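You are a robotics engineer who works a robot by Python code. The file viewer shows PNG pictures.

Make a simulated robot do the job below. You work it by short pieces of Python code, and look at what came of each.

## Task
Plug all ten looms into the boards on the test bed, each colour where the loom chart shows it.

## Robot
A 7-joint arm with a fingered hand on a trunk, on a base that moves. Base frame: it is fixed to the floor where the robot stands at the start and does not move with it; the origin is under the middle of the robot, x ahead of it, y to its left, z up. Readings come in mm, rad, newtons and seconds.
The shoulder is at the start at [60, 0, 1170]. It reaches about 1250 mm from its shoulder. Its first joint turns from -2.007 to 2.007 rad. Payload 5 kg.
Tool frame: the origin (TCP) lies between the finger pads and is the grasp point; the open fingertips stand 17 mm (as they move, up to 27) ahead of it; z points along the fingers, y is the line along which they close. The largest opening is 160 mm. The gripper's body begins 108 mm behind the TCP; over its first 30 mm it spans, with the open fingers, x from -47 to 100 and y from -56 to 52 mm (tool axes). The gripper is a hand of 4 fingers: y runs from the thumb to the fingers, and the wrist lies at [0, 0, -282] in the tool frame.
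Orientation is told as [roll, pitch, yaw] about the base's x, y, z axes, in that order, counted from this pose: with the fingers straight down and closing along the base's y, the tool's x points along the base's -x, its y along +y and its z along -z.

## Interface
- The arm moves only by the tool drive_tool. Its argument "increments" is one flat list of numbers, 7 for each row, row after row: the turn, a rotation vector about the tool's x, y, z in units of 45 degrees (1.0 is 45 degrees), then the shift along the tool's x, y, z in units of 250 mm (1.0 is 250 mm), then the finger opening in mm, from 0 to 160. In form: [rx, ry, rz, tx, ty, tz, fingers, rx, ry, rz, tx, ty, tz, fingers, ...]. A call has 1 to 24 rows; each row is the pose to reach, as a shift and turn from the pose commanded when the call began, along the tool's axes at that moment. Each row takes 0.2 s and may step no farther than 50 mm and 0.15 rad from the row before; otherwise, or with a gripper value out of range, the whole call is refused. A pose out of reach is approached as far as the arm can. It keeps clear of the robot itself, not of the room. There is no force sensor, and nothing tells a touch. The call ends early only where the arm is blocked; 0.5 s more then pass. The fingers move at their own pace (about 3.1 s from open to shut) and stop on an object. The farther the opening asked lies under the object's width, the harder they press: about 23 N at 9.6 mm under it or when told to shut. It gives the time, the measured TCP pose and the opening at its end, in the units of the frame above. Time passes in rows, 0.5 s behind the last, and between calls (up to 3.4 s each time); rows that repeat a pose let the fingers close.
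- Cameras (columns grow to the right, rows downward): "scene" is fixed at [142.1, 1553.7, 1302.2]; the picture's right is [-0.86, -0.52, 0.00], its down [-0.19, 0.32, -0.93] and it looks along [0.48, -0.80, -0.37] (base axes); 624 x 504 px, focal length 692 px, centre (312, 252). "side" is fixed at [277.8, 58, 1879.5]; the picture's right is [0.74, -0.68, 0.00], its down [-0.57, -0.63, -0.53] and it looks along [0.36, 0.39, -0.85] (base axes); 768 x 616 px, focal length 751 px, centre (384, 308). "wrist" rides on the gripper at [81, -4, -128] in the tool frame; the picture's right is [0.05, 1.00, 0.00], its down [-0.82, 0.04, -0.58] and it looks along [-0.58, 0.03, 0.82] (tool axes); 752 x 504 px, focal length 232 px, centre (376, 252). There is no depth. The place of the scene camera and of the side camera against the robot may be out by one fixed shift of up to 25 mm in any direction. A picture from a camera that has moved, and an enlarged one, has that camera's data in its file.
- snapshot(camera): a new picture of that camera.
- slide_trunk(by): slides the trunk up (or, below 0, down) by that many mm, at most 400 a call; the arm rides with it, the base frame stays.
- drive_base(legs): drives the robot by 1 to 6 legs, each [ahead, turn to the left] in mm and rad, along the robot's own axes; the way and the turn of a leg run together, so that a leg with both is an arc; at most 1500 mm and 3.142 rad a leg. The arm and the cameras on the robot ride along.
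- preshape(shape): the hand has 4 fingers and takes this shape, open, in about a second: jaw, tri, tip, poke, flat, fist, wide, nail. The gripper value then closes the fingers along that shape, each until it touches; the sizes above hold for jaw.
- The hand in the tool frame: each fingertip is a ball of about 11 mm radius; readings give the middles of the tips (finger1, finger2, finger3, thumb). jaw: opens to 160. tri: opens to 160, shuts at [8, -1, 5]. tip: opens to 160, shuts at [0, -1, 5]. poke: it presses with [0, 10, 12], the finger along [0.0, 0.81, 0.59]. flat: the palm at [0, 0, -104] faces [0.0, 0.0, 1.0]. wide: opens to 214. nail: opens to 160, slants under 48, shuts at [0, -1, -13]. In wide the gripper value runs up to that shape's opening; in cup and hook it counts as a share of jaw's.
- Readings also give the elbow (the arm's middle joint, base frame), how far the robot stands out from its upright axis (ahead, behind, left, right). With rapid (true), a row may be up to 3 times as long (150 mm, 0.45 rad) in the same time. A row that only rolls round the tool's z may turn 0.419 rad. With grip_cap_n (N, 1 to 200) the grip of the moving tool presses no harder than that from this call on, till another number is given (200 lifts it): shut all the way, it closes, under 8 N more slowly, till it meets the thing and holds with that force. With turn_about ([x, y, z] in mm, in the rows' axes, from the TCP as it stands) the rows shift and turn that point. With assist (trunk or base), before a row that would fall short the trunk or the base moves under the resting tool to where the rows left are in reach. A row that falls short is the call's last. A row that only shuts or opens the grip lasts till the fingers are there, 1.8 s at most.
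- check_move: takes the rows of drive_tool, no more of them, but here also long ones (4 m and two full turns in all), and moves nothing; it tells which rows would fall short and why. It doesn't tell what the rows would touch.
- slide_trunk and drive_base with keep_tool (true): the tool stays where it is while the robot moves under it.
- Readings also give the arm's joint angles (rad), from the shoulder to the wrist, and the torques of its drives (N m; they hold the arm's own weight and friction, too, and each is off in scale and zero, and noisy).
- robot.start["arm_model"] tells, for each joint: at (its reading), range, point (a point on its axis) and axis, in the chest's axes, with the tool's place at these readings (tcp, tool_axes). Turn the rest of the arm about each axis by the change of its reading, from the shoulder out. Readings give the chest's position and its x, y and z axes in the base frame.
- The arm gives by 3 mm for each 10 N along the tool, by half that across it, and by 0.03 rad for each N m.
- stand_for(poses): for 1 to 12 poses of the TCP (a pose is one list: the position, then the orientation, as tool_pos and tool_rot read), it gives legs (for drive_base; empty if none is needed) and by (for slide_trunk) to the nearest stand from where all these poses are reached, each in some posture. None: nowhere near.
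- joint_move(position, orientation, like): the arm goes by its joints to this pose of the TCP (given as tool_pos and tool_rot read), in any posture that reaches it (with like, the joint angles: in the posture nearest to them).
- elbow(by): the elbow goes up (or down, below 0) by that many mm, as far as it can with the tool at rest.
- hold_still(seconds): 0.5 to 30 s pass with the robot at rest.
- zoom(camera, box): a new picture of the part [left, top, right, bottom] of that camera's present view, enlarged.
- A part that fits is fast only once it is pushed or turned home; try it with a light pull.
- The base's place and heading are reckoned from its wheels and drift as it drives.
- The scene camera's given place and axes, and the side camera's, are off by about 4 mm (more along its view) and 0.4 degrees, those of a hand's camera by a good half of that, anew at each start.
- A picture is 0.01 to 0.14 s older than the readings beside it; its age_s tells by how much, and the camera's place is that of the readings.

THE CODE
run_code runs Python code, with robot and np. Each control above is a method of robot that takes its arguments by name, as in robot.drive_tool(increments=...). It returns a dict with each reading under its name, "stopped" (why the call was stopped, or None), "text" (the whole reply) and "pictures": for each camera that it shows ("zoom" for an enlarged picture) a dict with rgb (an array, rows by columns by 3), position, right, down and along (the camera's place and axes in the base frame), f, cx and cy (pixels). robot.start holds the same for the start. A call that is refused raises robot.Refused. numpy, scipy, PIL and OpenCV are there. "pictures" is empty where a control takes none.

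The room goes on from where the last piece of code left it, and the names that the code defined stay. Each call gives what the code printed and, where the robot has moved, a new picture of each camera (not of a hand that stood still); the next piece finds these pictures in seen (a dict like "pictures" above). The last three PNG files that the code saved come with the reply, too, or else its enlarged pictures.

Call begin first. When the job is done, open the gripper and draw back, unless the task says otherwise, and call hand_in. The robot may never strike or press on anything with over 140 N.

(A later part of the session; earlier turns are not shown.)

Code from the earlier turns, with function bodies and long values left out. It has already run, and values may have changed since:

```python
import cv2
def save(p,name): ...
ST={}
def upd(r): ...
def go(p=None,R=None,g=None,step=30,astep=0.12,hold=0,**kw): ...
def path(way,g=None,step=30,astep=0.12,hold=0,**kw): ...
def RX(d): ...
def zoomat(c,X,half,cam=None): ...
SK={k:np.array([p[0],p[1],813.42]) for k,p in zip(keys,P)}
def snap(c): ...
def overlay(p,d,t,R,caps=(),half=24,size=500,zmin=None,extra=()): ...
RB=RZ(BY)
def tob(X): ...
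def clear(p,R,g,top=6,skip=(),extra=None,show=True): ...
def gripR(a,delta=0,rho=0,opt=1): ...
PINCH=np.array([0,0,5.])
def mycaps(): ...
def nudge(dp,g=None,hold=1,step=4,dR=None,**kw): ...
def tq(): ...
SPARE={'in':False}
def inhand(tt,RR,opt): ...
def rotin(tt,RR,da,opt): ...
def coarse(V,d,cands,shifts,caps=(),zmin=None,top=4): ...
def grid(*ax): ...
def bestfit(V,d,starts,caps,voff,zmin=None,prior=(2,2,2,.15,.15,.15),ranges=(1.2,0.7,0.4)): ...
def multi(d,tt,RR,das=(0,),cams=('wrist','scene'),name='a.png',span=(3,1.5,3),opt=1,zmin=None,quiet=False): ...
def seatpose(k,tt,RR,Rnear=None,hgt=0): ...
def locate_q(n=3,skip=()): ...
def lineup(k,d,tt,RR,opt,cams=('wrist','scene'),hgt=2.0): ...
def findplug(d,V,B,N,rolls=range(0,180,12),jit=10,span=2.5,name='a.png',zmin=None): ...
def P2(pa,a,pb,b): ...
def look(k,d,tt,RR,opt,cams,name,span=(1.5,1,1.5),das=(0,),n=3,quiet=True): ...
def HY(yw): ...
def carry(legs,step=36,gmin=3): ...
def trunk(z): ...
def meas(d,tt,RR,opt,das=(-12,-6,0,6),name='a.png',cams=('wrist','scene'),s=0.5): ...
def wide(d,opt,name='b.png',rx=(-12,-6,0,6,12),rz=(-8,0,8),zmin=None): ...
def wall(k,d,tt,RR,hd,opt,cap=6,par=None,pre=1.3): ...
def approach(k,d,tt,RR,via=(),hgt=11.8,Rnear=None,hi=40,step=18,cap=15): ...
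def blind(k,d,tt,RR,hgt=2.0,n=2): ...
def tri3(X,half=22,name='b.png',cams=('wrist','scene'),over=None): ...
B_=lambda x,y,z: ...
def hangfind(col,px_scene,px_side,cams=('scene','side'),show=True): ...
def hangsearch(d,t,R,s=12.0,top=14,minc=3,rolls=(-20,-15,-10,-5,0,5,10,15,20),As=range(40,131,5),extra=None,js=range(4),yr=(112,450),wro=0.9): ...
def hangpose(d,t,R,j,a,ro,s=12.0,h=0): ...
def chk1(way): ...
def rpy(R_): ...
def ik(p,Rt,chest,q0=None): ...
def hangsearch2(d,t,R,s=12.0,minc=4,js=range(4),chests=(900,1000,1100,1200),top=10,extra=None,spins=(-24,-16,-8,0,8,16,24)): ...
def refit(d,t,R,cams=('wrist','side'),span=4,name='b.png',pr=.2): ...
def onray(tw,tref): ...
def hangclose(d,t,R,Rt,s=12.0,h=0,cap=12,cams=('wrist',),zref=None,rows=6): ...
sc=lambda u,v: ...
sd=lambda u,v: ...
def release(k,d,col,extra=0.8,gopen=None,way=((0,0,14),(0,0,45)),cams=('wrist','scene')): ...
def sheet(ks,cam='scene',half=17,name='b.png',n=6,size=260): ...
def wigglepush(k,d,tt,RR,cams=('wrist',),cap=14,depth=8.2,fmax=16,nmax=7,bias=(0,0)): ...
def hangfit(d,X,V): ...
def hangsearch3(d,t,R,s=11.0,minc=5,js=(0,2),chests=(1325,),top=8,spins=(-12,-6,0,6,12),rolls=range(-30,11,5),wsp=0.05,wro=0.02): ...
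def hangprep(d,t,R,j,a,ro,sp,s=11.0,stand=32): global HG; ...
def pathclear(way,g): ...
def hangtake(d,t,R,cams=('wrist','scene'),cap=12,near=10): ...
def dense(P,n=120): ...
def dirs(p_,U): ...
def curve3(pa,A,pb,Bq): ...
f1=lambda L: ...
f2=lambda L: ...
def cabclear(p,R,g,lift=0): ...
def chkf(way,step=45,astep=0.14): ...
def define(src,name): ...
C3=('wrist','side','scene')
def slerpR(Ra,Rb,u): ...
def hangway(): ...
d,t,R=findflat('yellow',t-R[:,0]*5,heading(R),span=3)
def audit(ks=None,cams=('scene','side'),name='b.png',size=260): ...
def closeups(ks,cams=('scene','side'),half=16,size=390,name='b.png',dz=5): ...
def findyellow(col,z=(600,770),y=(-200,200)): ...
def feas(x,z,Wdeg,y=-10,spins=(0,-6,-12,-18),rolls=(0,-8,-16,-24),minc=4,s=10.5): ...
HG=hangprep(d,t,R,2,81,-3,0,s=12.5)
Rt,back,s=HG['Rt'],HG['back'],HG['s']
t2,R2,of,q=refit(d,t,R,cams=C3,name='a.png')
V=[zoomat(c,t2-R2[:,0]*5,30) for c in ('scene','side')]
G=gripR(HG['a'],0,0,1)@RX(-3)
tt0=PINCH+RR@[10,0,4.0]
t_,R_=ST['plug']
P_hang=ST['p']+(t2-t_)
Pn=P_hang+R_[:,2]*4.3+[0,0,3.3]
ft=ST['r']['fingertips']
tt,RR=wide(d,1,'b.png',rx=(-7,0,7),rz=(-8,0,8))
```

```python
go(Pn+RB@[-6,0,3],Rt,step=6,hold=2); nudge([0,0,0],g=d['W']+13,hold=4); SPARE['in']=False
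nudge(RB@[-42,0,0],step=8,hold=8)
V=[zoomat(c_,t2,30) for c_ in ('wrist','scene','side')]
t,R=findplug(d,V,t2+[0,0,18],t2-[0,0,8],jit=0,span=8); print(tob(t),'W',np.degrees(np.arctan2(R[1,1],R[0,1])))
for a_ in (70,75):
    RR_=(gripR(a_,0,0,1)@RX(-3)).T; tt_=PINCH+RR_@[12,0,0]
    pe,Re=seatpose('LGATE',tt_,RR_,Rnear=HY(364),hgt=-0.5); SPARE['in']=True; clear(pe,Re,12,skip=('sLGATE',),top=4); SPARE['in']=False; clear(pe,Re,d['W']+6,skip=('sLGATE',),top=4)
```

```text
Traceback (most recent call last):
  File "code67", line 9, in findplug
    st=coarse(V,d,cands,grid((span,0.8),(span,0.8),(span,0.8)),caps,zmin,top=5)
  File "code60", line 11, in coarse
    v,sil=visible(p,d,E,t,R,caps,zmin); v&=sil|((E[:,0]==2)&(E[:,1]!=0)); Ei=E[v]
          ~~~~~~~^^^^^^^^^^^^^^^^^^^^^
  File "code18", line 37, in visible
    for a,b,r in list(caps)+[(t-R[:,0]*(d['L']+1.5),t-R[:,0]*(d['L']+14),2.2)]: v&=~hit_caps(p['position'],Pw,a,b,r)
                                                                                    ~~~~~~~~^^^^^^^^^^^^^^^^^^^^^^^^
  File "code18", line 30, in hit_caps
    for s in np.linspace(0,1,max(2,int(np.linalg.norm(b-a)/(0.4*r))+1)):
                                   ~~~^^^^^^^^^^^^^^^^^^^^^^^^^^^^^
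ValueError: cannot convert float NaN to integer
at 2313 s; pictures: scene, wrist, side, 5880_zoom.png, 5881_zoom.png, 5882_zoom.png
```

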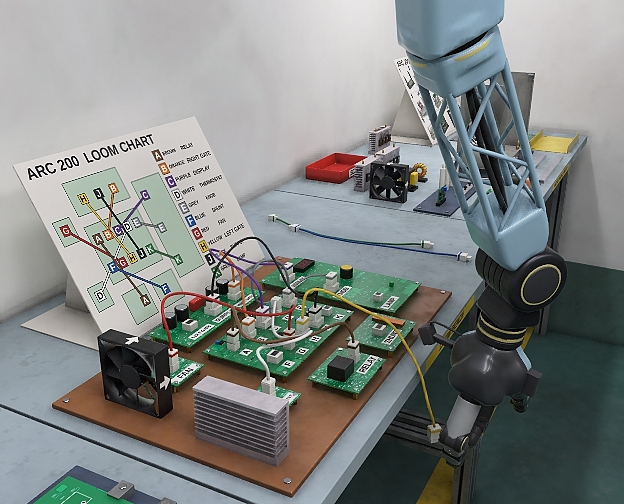

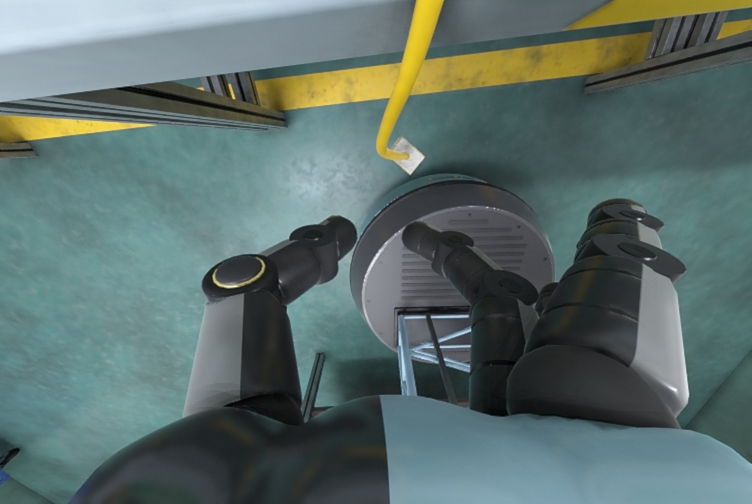

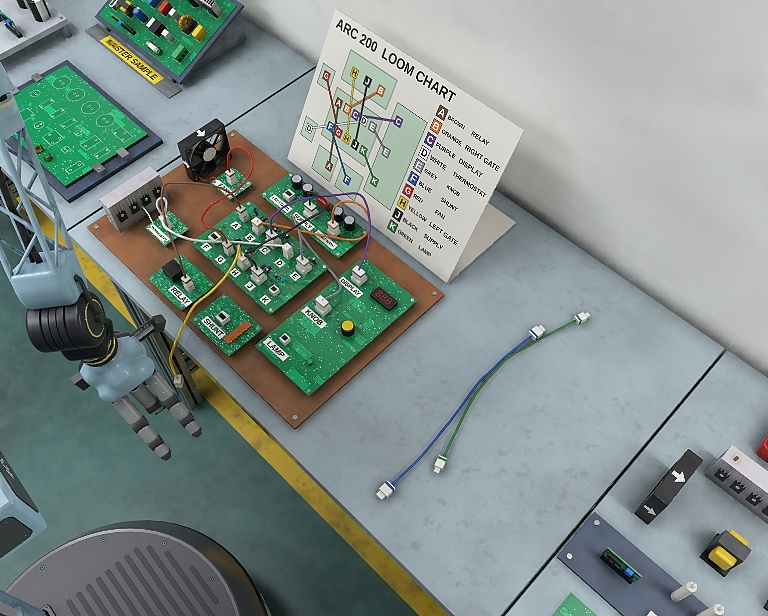

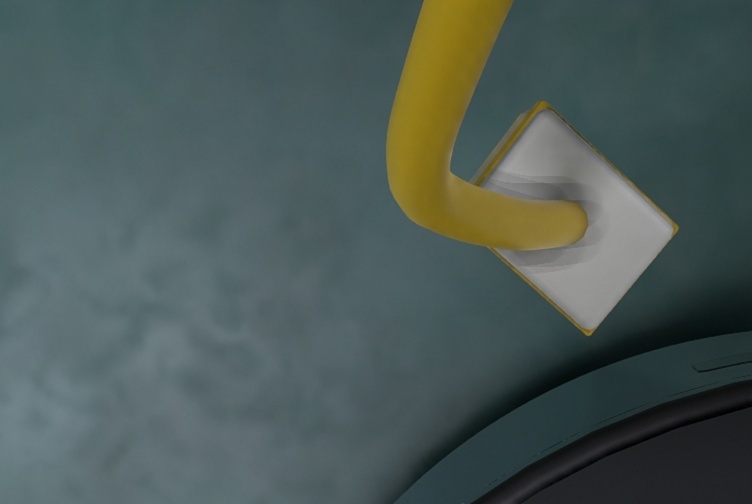

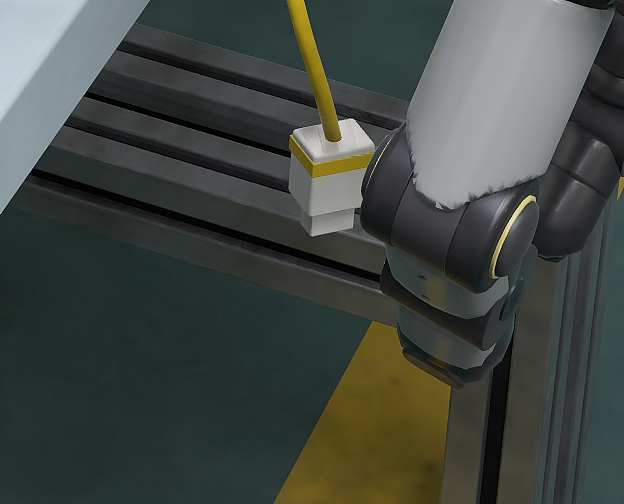

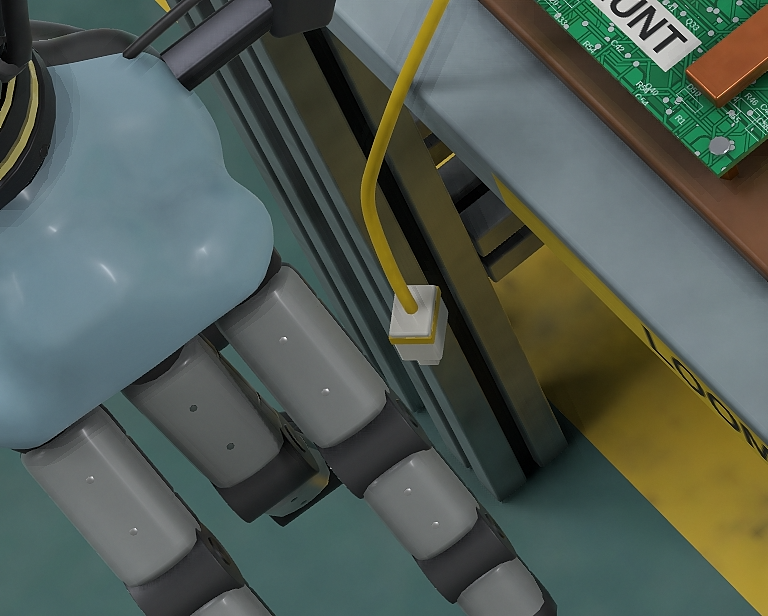

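```python
upd(robot.hold_still(seconds=1.5))
X=P2(snap('scene'),(434,432),snap('side'),(178,381)); V=[zoomat(c_,X,26) for c_ in ('scene','side','wrist')]
t,R=hangfit(d,X,V); print(tob(t))
o0=hangsearch3(d,t,R,js=(0,2),top=8,spins=(-30,-24,-18,-12,12,18,24,30),wsp=0.03,minc=5,s=11.5)
for a_ in (70,75):
    RR_=(gripR(a_,0,0,1)@RX(-3)).T; tt_=PINCH+RR_@[12,0,0]
    pe,Re=seatpose('LGATE',tt_,RR_,Rnear=HY(364),hgt=-0.5); SPARE['in']=True; clear(pe,Re,12,skip=('sLGATE',),top=4); SPARE['in']=False; clear(pe,Re,d['W']+6,skip=('sLGATE',),top=4)
```

```text
bed [-268.06  -29.81  673.23] heading -46 slant 89 roll -5 [0.92, 0.78, 0.52]
W axis at 49
[-268.06  -29.81  673.23]
(32.3, 2, 'w', 70, -20, -12, 'yaw 151 tilt 26', (5.5, 'table', 'tprox')) [(1325, [-0.98, 1.47, -0.2, 2.3, 0.15, -0.96, 2.9])]
(32.7, 2, 'w', 75, -20, -18, 'yaw 157 tilt 23', (5.4, 'table', 'tprox')) [(1325, [-0.85, 1.44, -0.2, 2.3, -0.05, -0.97, 2.83])]
(33.8, 2, 'w', 65, -15, -12, 'yaw 151 tilt 28', (5.6, 'table', 'tprox')) [(1325, [-1.08, 1.46, -0.2, 2.27, 0.33, -0.83, 2.85])]
(34.2, 2, 'w', 70, -15, -18, 'yaw 157 tilt 24', (6.7, 'table', 'tprox')) [(1325, [-0.97, 1.44, -0.2, 2.29, 0.13, -0.87, 2.8])]
(36.7, 2, 'w', 65, -10, -18, 'yaw 157 tilt 26', (7.2, 'table', 'tprox')) [(1325, [-1.07, 1.44, -0.2, 2.26, 0.33, -0.76, 2.73])]
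(36.8, 2, 'w', 75, -15, -24, 'yaw 163 tilt 19', (7.1, 'table', 'tprox')) [(1325, [-0.86, 1.41, -0.2, 2.29, -0.05, -0.86, 2.73])]
(36.8, 2, 'w', 70, -25, -12, 'yaw 151 tilt 30', (10.0, 'table', 'tprox')) [(1325, [-0.95, 1.51, -0.2, 2.31, 0.11, -1.11, 2.91])]
(37.2, 2, 'w', 75, -25, -18, 'yaw 157 tilt 27', (9.2, 'table', 'tprox')) [(1325, [-0.81, 1.48, -0.2, 2.31, -0.09, -1.1, 2.82])]
[(6.3, 'supb', 'tnail'), (8.1, 'pFAN', 'spn30'), (8.4, 'supb', 'fnail'), (9.8, 'pSUPPLY', 'tj')]
[(5.3, 'pSUPPLY', 'tj'), (5.6, 'pSUPPLY', 'tmid'), (6.1, 'supb', 'tnail'), (6.9, 'pSUPPLY', 'ttip')]
[(6.5, 'supb', 'tnail'), (7.7, 'pFAN', 'spn30'), (7.9, 'pFAN', 'sp30'), (8.5, 'supb', 'fnail')]
[(5.5, 'pSUPPLY', 'tj'), (5.9, 'pSUPPLY', 'tmid'), (6.2, 'supb', 'tnail'), (7.1, 'pSUPPLY', 'ttip')]
at 2314 s; pictures: scene, wrist, side, a.png
```

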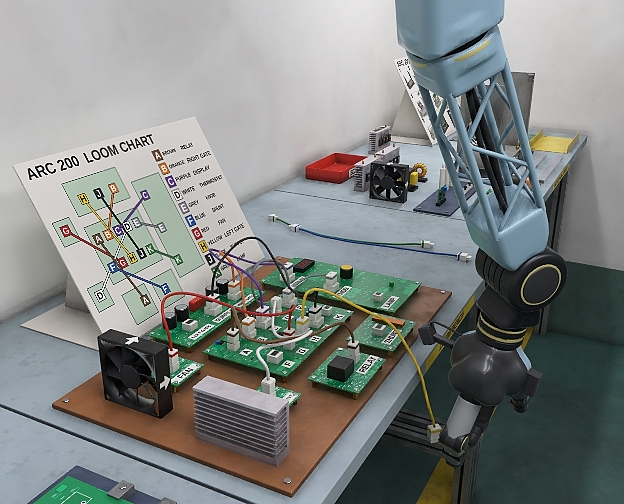

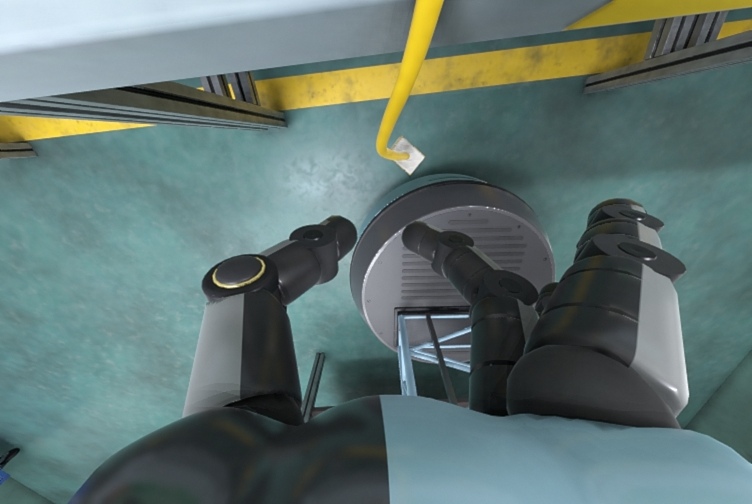

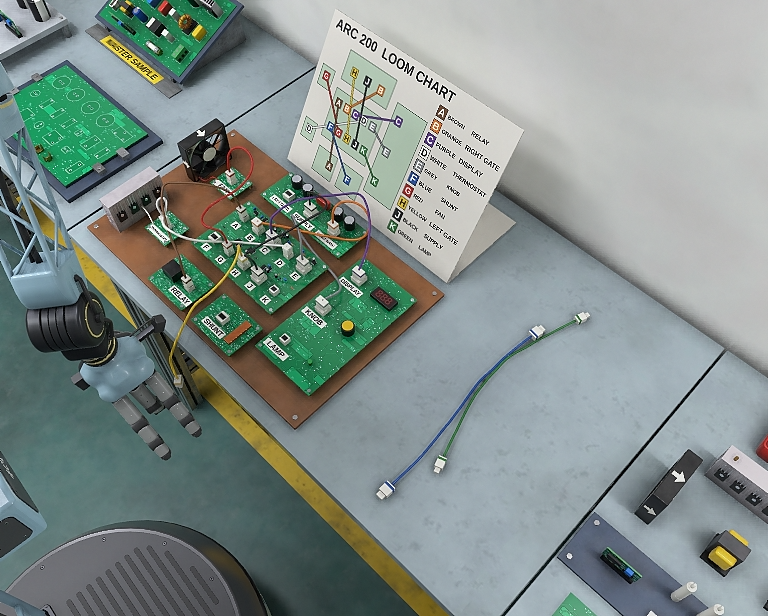

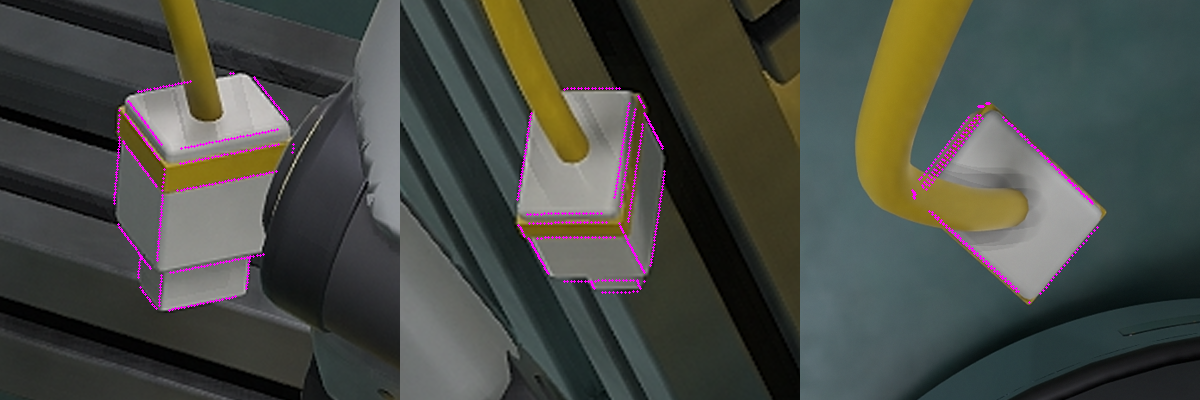

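```python
HG=hangprep(d,t,R,2,70,-15,-17,s=11.5); p,Rt,back=HG['p'],HG['Rt'],HG['back']; g=d['W']+13
way=[(p+back*45,Rt),(p+back*32,Rt)]; print(chk1(way),pathclear(way,g)); assert chk1(way).startswith('every')
path(way,g=g,step=8,astep=0.08,hold=4)
t2,R2,of,q=refit(d,t,R,cams=('wrist','side'),name='a.png'); assert min(q)>0.45
s=HG['s']; w=snap('wrist'); e=t2+of-R2[:,0]*s-(w['tp']+w['tR']@PINCH); go(ST['p']+e+back*3,Rt,step=6,hold=5)
t3,R3,of,q=refit(d,t2,R2,cams=('wrist','scene'),span=3.5,name='b.png')
w=snap('wrist'); e=t3+of-R3[:,0]*s-(w['tp']+w['tR']@PINCH); print('to go',e@Rt,q)
```

```text
[(5.9, 'table', 'tprox'), (48.0, 'shb', 'cam')]
back [-0.88  0.47  0.  ] yaw 155.61852758063006
every row is in reach (33.9, 'table', 'tprox')
moved [ 0.11 -0.44  0.94] [0.85, 0.68] [0.87 0.02 0.24] turn [-0.  -1.5  0.9]
moved [ 0.05 -0.25 -1.67] [0.69, 0.84] [ 0.09  0.56 -0.57] turn [-0.5  1.9 -0.3]
to go [1.17 0.75 3.48] [0.69, 0.84]
at 2319 s; pictures: scene, wrist, side, a.png, b.png
```

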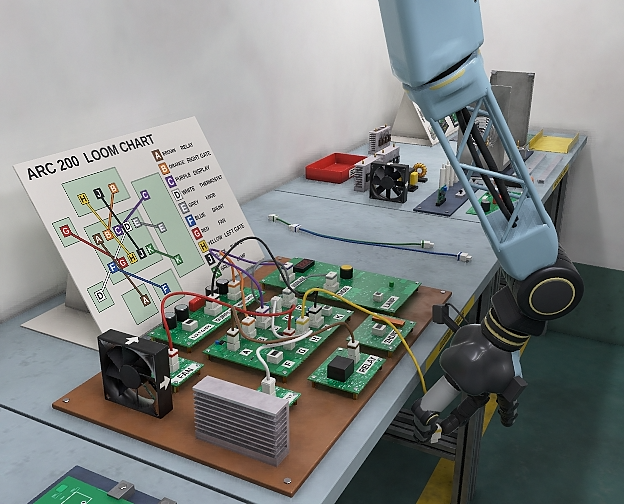

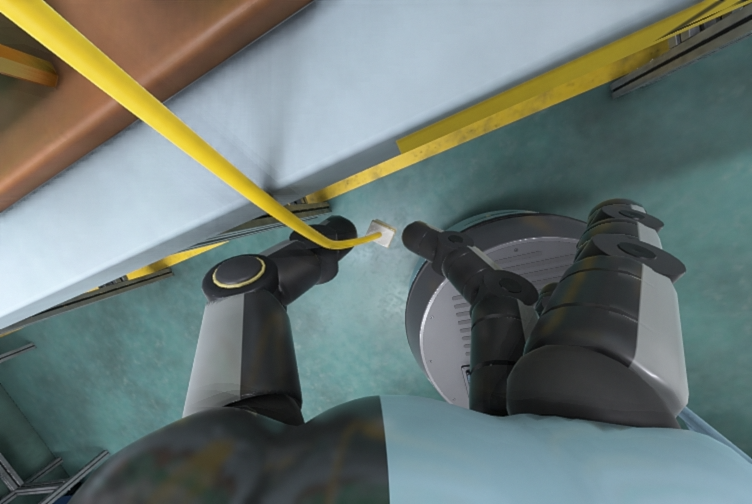

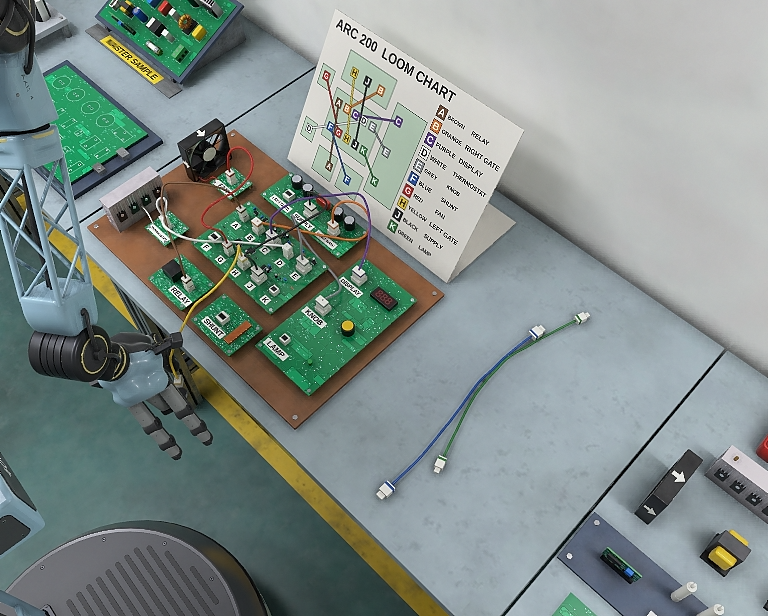

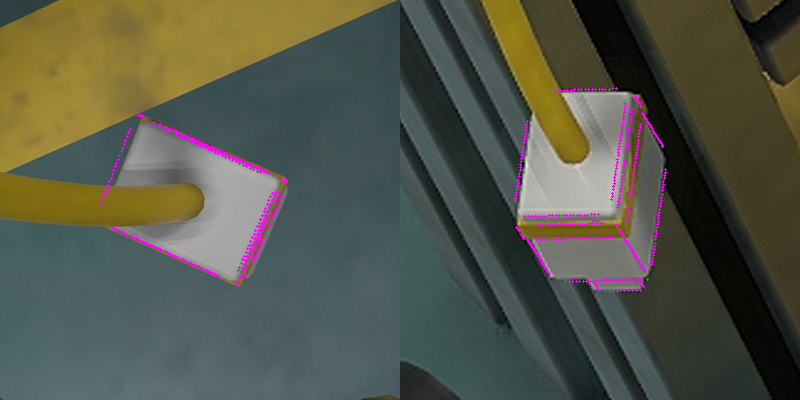

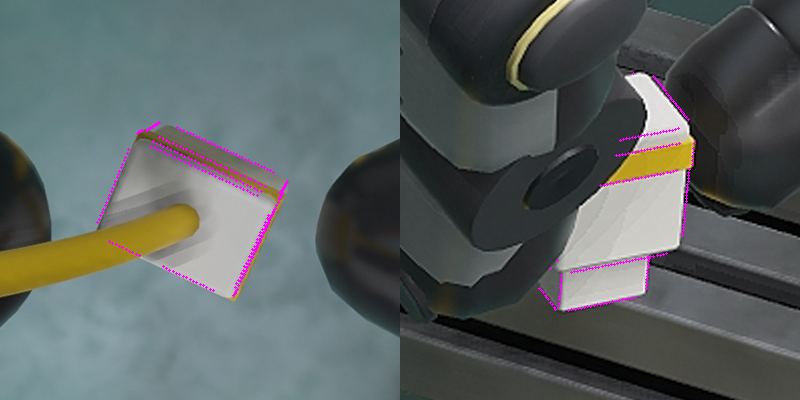

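```python
go(ST['p']+e*0.85,Rt,step=4,hold=3)
nudge([0,0,0],g=0,hold=8,grip_cap_n=13); SPARE['in']=True; ft=ST['r']['fingertips']; print('closed',ST['r']['grip_width'],'tips %.1f'%(ft[1][1]-ft[3][1]))
G=gripR(HG['a'],0,0,1)@RX(-3); RR=G.T; tt=PINCH+RR@[s,0,0]
nudge(RB@[-12,0,22],step=8,hold=1,g=d['W']-8)
multi(d,tt,RR,das=(-8,0,8),cams=('wrist','scene'),name=None,span=(3.5,2.5,3.5),opt=1)
tt,RR=wide(d,1,'b.png',rx=(-14,-7,0,7),rz=(-16,-8,0,8,16)); print(inhand(tt,RR,1))
```

```text
closed 14.9 tips 33.8
bed [-279.33  -27.49  696.12] n [ 0.11  0.2  -0.97] [0.49, 0.7] a=70.1 pinch [-9.16  0.29  0.37] y [-0.03  1.   -0.05] g 14.9
[(-3.3, [0.69, 0.29]), (-0.7, [0.93, 0.53]), (-0.6, [0.94, 0.54]), (1.1, [0.74, 0.32]), (2.5, [0.76, 0.26])]
a 66 s 9.3 h -0.4 y [-0.13  0.99 -0.07] [0.94, 0.54]
(np.float64(65.79892412538643), array([-9.28,  1.74, -0.37]))
at 2324 s; pictures: scene, wrist, side, b.png
```

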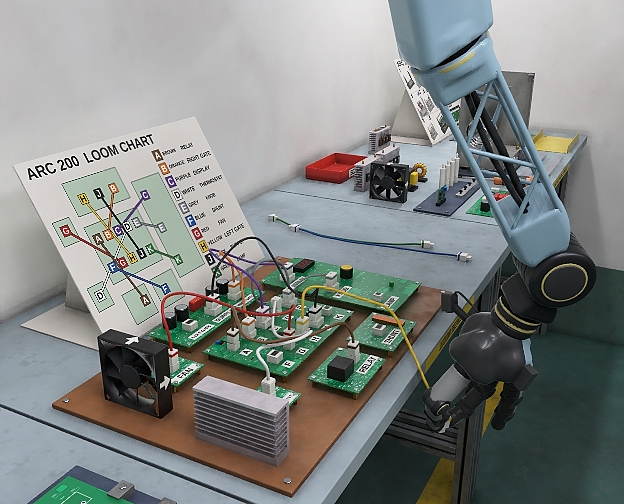

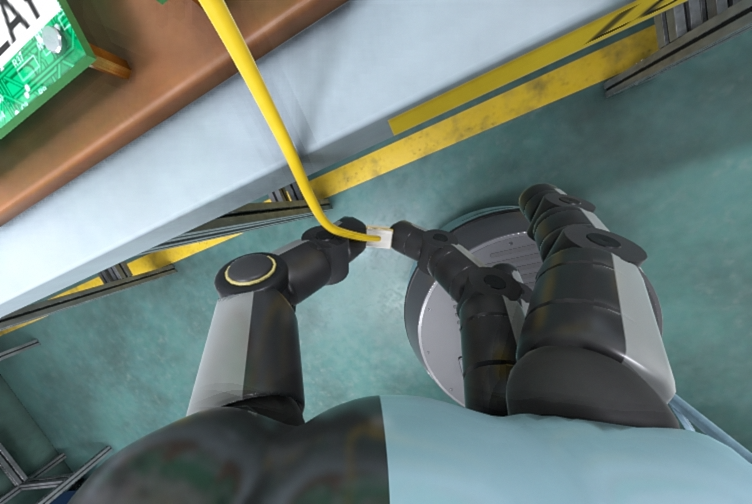

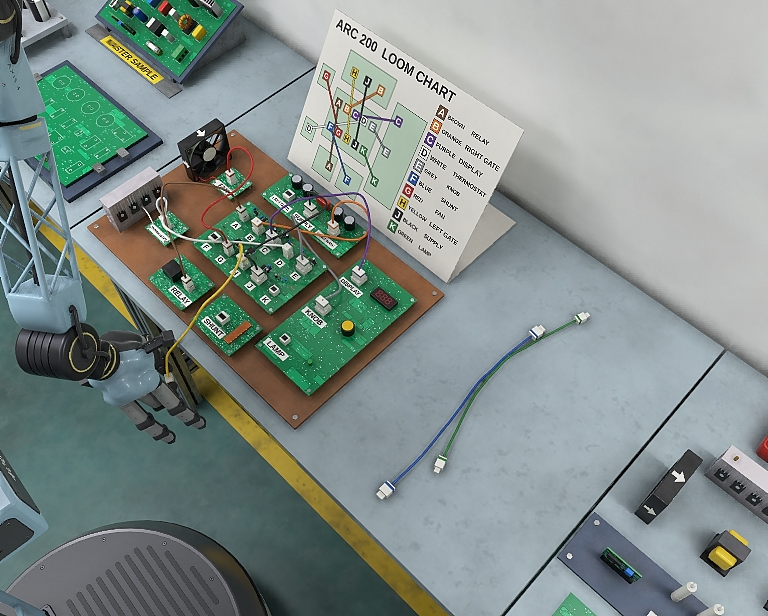

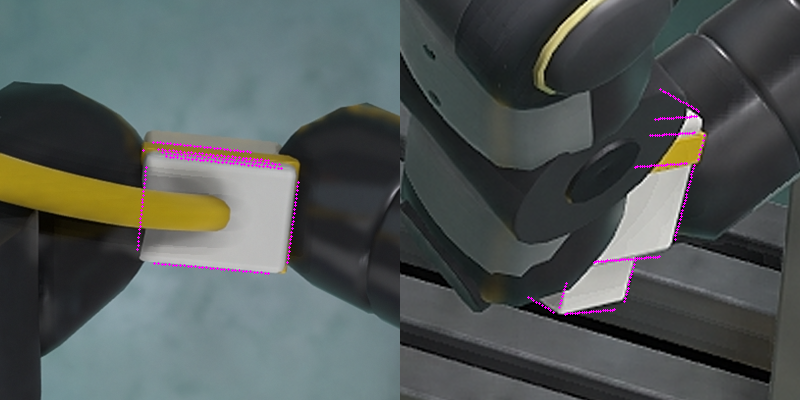

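```python
Rt=ST['R'].copy(); Rv=HY(166); SPARE['in']=True
way=[(B_(-295,-35,770),slerpR(Rv,Rt,0.7)),(B_(-283,-60,838),slerpR(Rv,Rt,0.35)),(B_(-235,-110,885),HY(175)),(B_(-175,-130,930),HY(205))]
print(chk1(way),pathclear(way,12)); assert chk1(way).startswith('every')
path(way,step=16,hold=1); print(ST['q'],ST['r']['grip_width']); trunk(1130); trunk(1000)
carry([[(B_(-125,-125,1020),240),(B_(-30,-115,1070),288)]],step=22,gmin=5)
carry([[(B_(40,-45,1075),335),(B_(70,55,1040),364)]],step=22,gmin=5); print(ST['q'])
locate_q(); tt,RR=meas(d,PINCH+RR@[9.2,0,0],RR,1,das=(-6,0,6),s=0.7,cams=('wrist','side'))
```

```text
every row is in reach (21.2, 'table', 'tj')
[-0.27  0.74  0.01  2.31 -0.55  0.11  1.94] 14.9
trunk None 1130.4 [ 0.09  0.33  0.41  2.33 -0.36  0.54  1.73]
trunk None 997.8 [ 0.21  0.1   0.5   2.23 -0.13  0.83  1.51]
g 14.4 g 14.3 [ 0.08  0.64  0.82  1.35 -0.43  1.33 -0.92]
bed [  73.     50.72 1027.4 ] n [ 0.41 -0.14 -0.9 ] [0.9, 0.73] a=65.5 pinch [-8.82  2.51 -0.11] y [-0.18  0.98 -0.06] g 14.3
at 2341 s; pictures: scene, wrist, side, a.png
```

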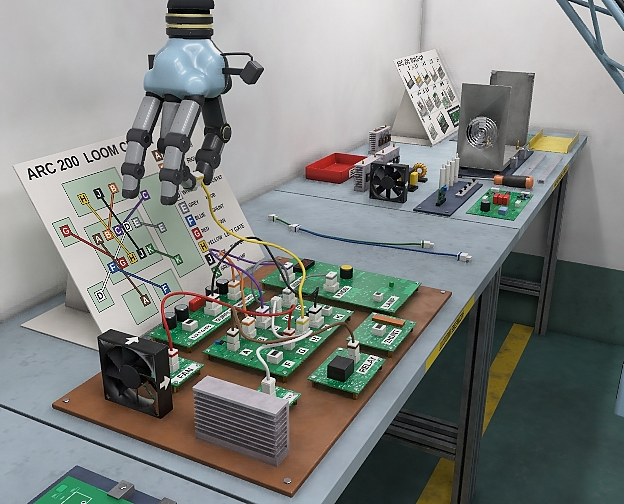

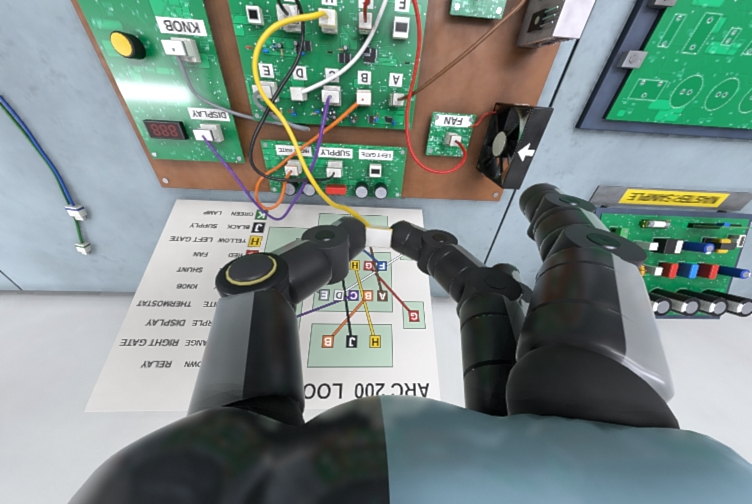

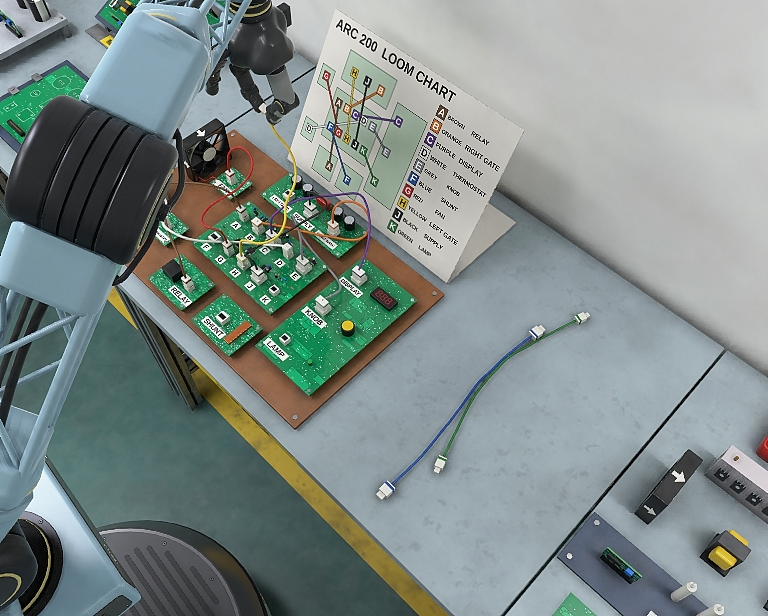

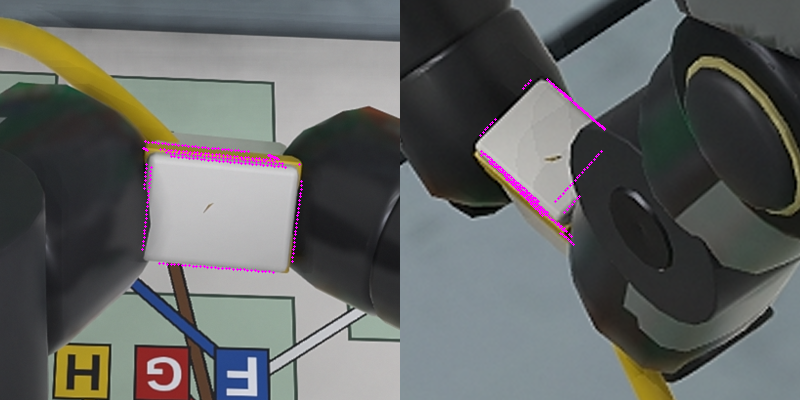

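```python
G=gripR(69,0,0,1)@RX(-3); RR=G.T; tt=PINCH+RR@[9.2,0,0]
pe,Re=seatpose('LGATE',tt,RR,hgt=12); way=[(pe+RB@[-15,0,110],Re)]; print(chk1(way),pathclear(way,12)); path(way,step=14,astep=0.08,hold=2); locate_q()
multi(d,tt,RR,das=(-6,0,6),cams=C3,name=None,span=(2.5,2,2.5),opt=1)
tt,RR=wide(d,1,'b.png',rx=(-8,-4,0,4,8),rz=(-6,0,6)); print(inhand(tt,RR,1))
```

```text
every row is in reach (75.5, 'fan', 'spn-30')
bed [ 74.45  59.08 933.13] n [ 0.    0.02 -1.  ] [0.31, 0.84, 0.81] a=68.7 pinch [-10.23   1.55   0.77] y [-0.03  1.   -0.06] g 14.3
[(-1.9, [0.55, 0.69, 0.32]), (0.0, [0.34, 0.81, 0.83]), (0.0, [0.35, 0.81, 0.84]), (-0.0, [0.37, 0.8, 0.89]), (0.3, [0.73, 0.81, 0.61])]
a 70 s 10.6 h 0.5 y [-0.03  1.   -0.06] [0.73, 0.81, 0.61]
(np.float64(69.77667372865874), array([-10.56,   1.49,   0.49]))
at 2343 s; pictures: scene, wrist, side, b.png
```

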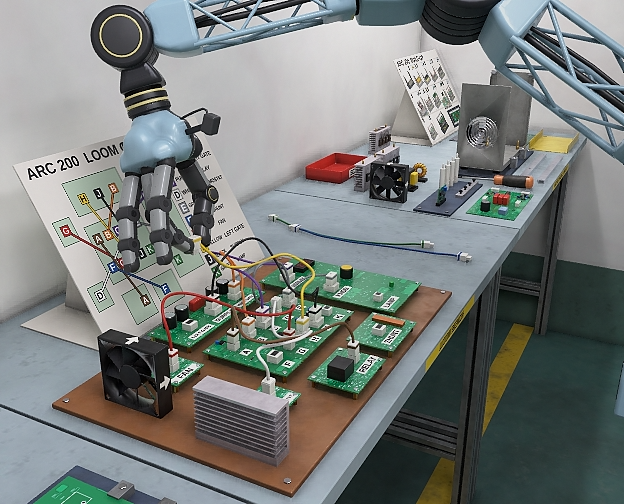

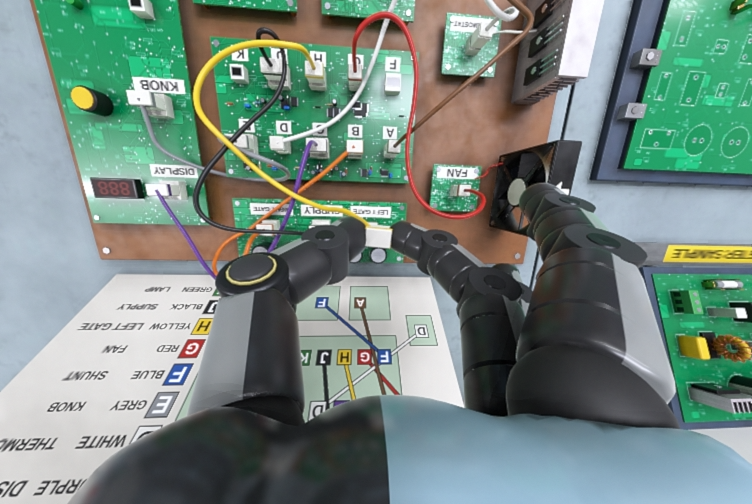

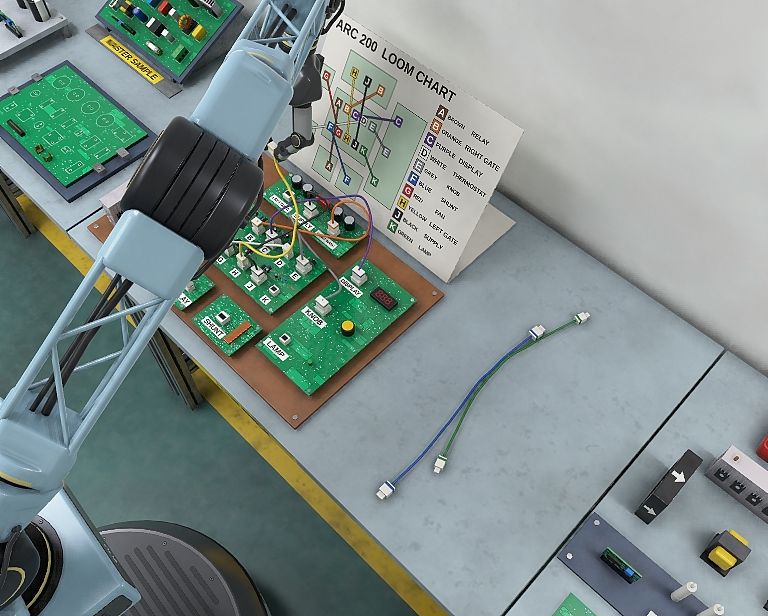

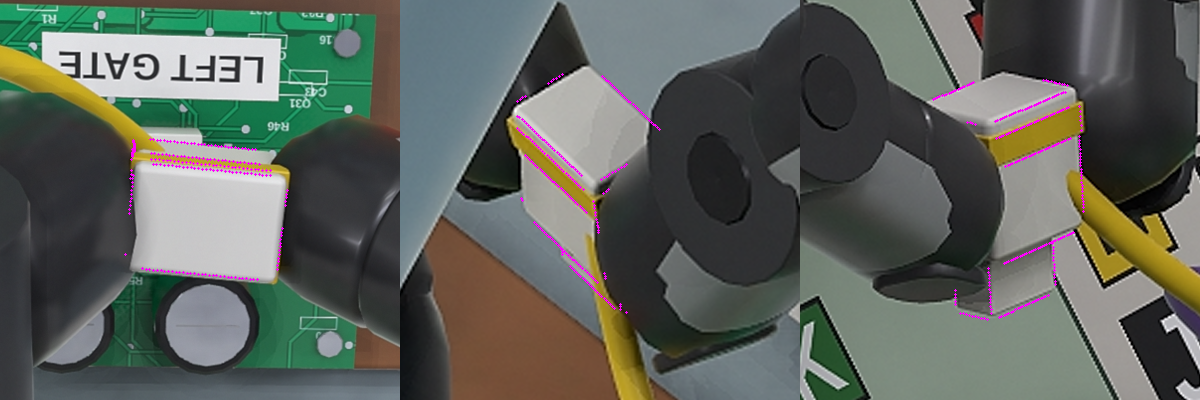

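```python
tt=PINCH-RR@np.array([-10.3,1.5,0.7])
approach('LGATE',d,tt,RR,hgt=13,hi=35,step=10,cap=14); print(ST['q'])
tt,RR,e,rv=look('LGATE',d,tt,RR,1,C3,'a.png',span=(2.5,1.5,2.5),das=(-4,0,4))
V=[zoomat(c,SK['LGATE']+[-20,0,25],100) for c in ('scene','side')]
save(np.hstack([cv2.resize(p['rgb'],(780,628)) for p in V]),'b.png')
```

```text
seat clear [(0.9, 'pFAN', 'spn30'), (2.9, 'pFAN', 'sp30'), (5.0, 'supb', 'tnail'), (6.4, 'supb', 'fnail')]
[-0.04  1.03  0.74  1.1  -0.45  1.51 -1.03]
nose [0.48 0.34 3.93] turn [1.4 0.1 0.8] [0.65, 0.84, 0.98] a 70 s 9.7 h 0.6 g 13.9 fix 0
at 2346 s; pictures: scene, wrist, side, a.png, b.png
```

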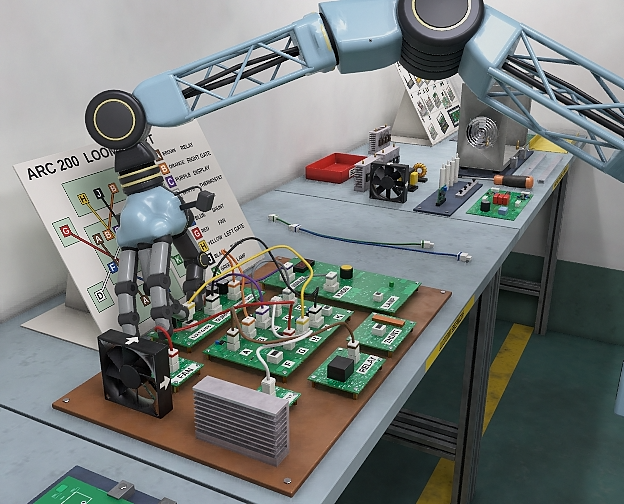

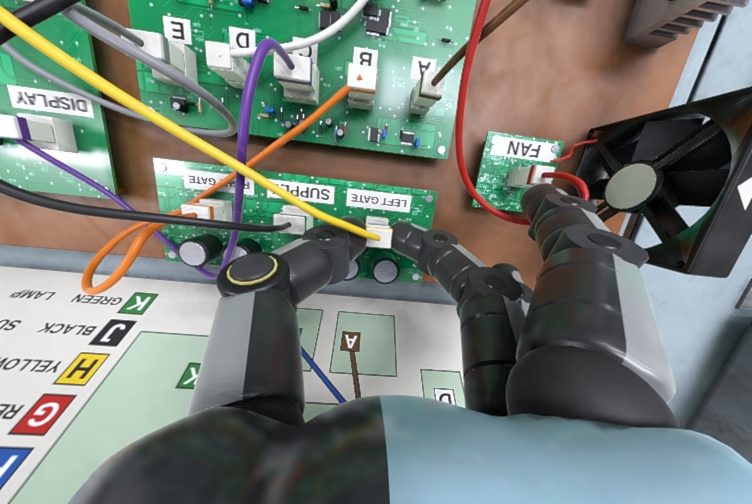

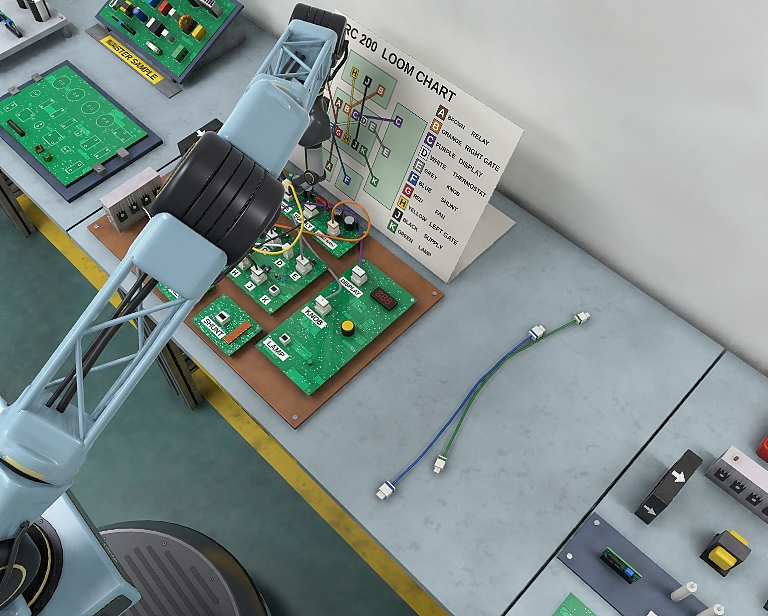

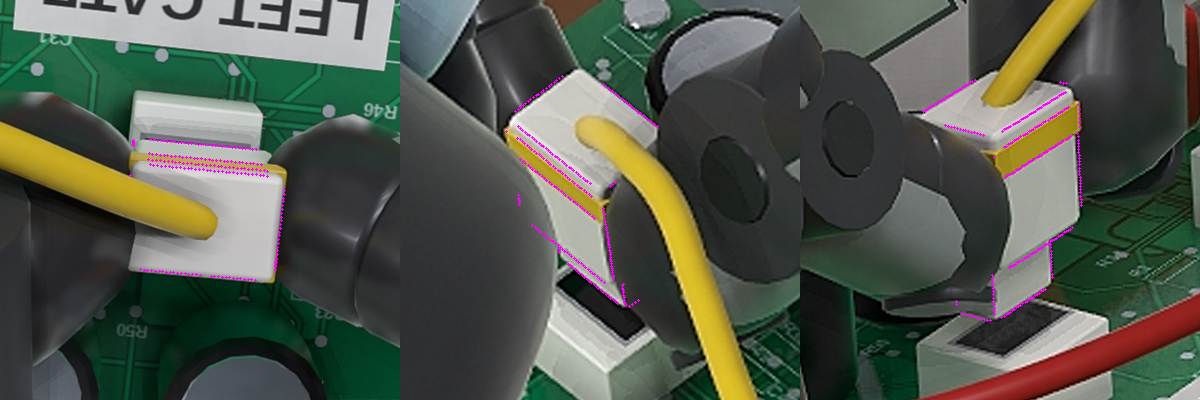

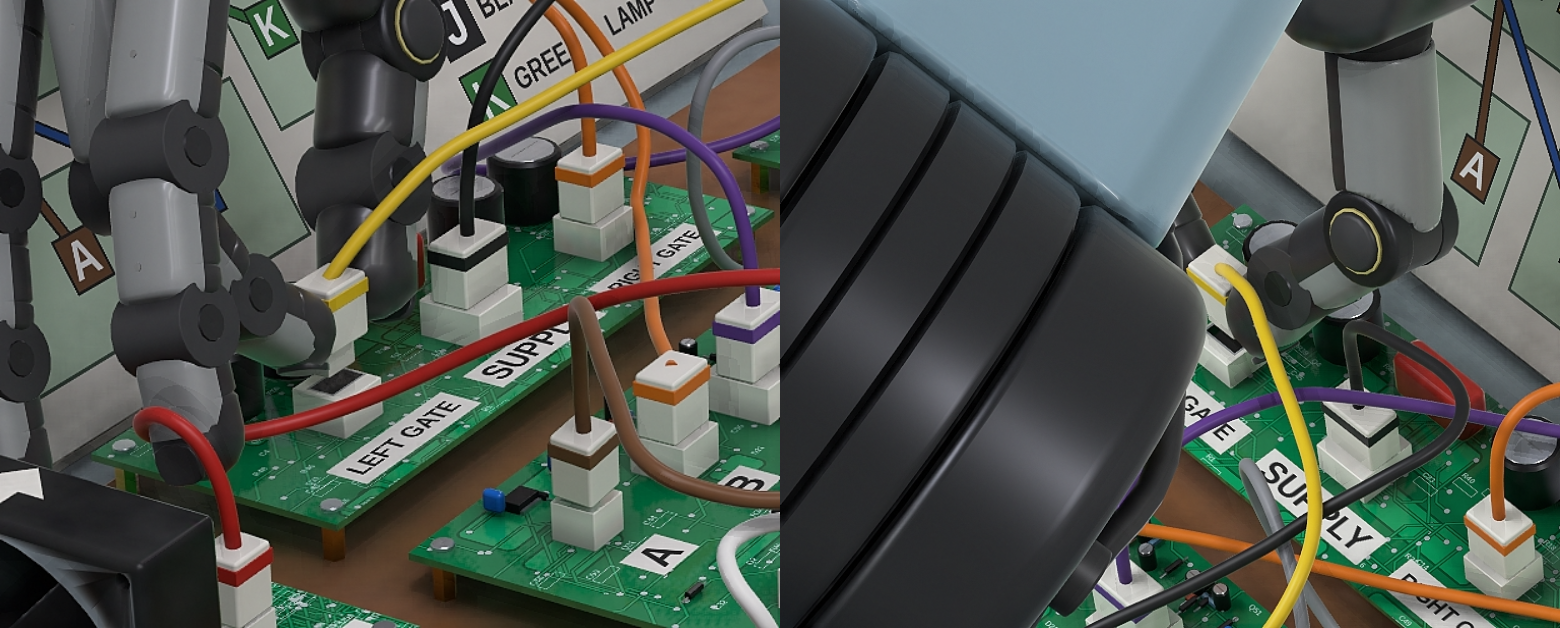

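```python
tt,RR,e=lineup('LGATE',d,tt,RR,1,cams=C3)
```

```text
nose [0.5  0.31 3.94] turn [ 1.2 -0.2  0.9] [0.38, 0.82, 0.93] a 70 s 10.2 h 2.1 g 13.9 fix 0
Traceback (most recent call last):
  File "code403", line 1, in <module>
    tt,RR,e=lineup('LGATE',d,tt,RR,1,cams=C3)
            ~~~~~~^^^^^^^^^^^^^^^^^^^^^^^^^^^
  File "code61", line 15, in lineup
    assert min(ST['fq'])>0.45
           ^^^^^^^^^^^^^^^^^^
AssertionError
at 2346 s; pictures: a.png
```

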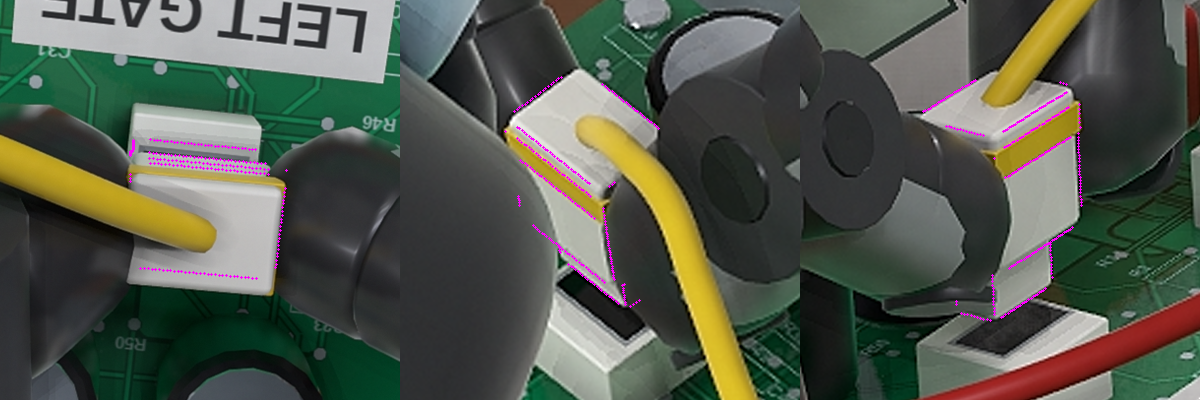

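```python
_multi0=multi
def multi(d,tt,RR,das=(0,),cams=('wrist','scene'),name='a.png',span=(3,1.5,3),opt=1,zmin=None,quiet=False):
    if cams[0]=='wrist': return _multi0(d,tt,RR,das,cams,name,span,opt,zmin,quiet)
    t=ST['p']+ST['R']@tt; V=[zoomat(c,t,30) for c in cams]; caps=mycaps(); w=snap('wrist'); cands=[]
    for da in das:
        t1,R1=rotin(tt,RR,da,opt); cands.append((w['tp']+w['tR']@t1,w['tR']@R1))
    sh=grid((span[0],0.5),(span[1],0.5),(span[2],0.5))@cands[0][1].T
    st=coarse(V,d,cands,sh,caps,zmin,top=3)
    t,R,q,OF=bestfit(V,d,st,caps,[0.08 for c in cams],zmin)
    if name: save(np.hstack([overlay(p,d,t+of,R,size=400,half=24,caps=caps,zmin=zmin) for p,of in zip(V,OF)]+[overlay(zoomat('wrist',t,30),d,t,R,size=400,half=24,zmin=9999)]),name)
    tt=w['tR'].T@(t-w['tp']); RR=w['tR'].T@R
    return tt,RR
C2=('side','scene')
tt,RR,e=lineup('LGATE',d,tt,RR,1,cams=C2)
```

```text
nose [0.48 0.32 3.94] turn [ 1.2 -0.2  0.8] [0.83, 0.97] a 70 s 10.2 h 2.0 g 13.9 fix 0
nose [-0.42  0.41  2.49] turn [0.7 0.  0.2] [0.87, 0.93] a 70 s 9.5 h 2.0 g 13.9 fix 0
nose [0.04 0.06 2.16] turn [ 0.6 -0.2  0.4] [0.91, 0.93] a 70 s 10.0 h 1.1 g 13.9 fix 0
at 2347 s; pictures: scene, wrist, side, a.png
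```

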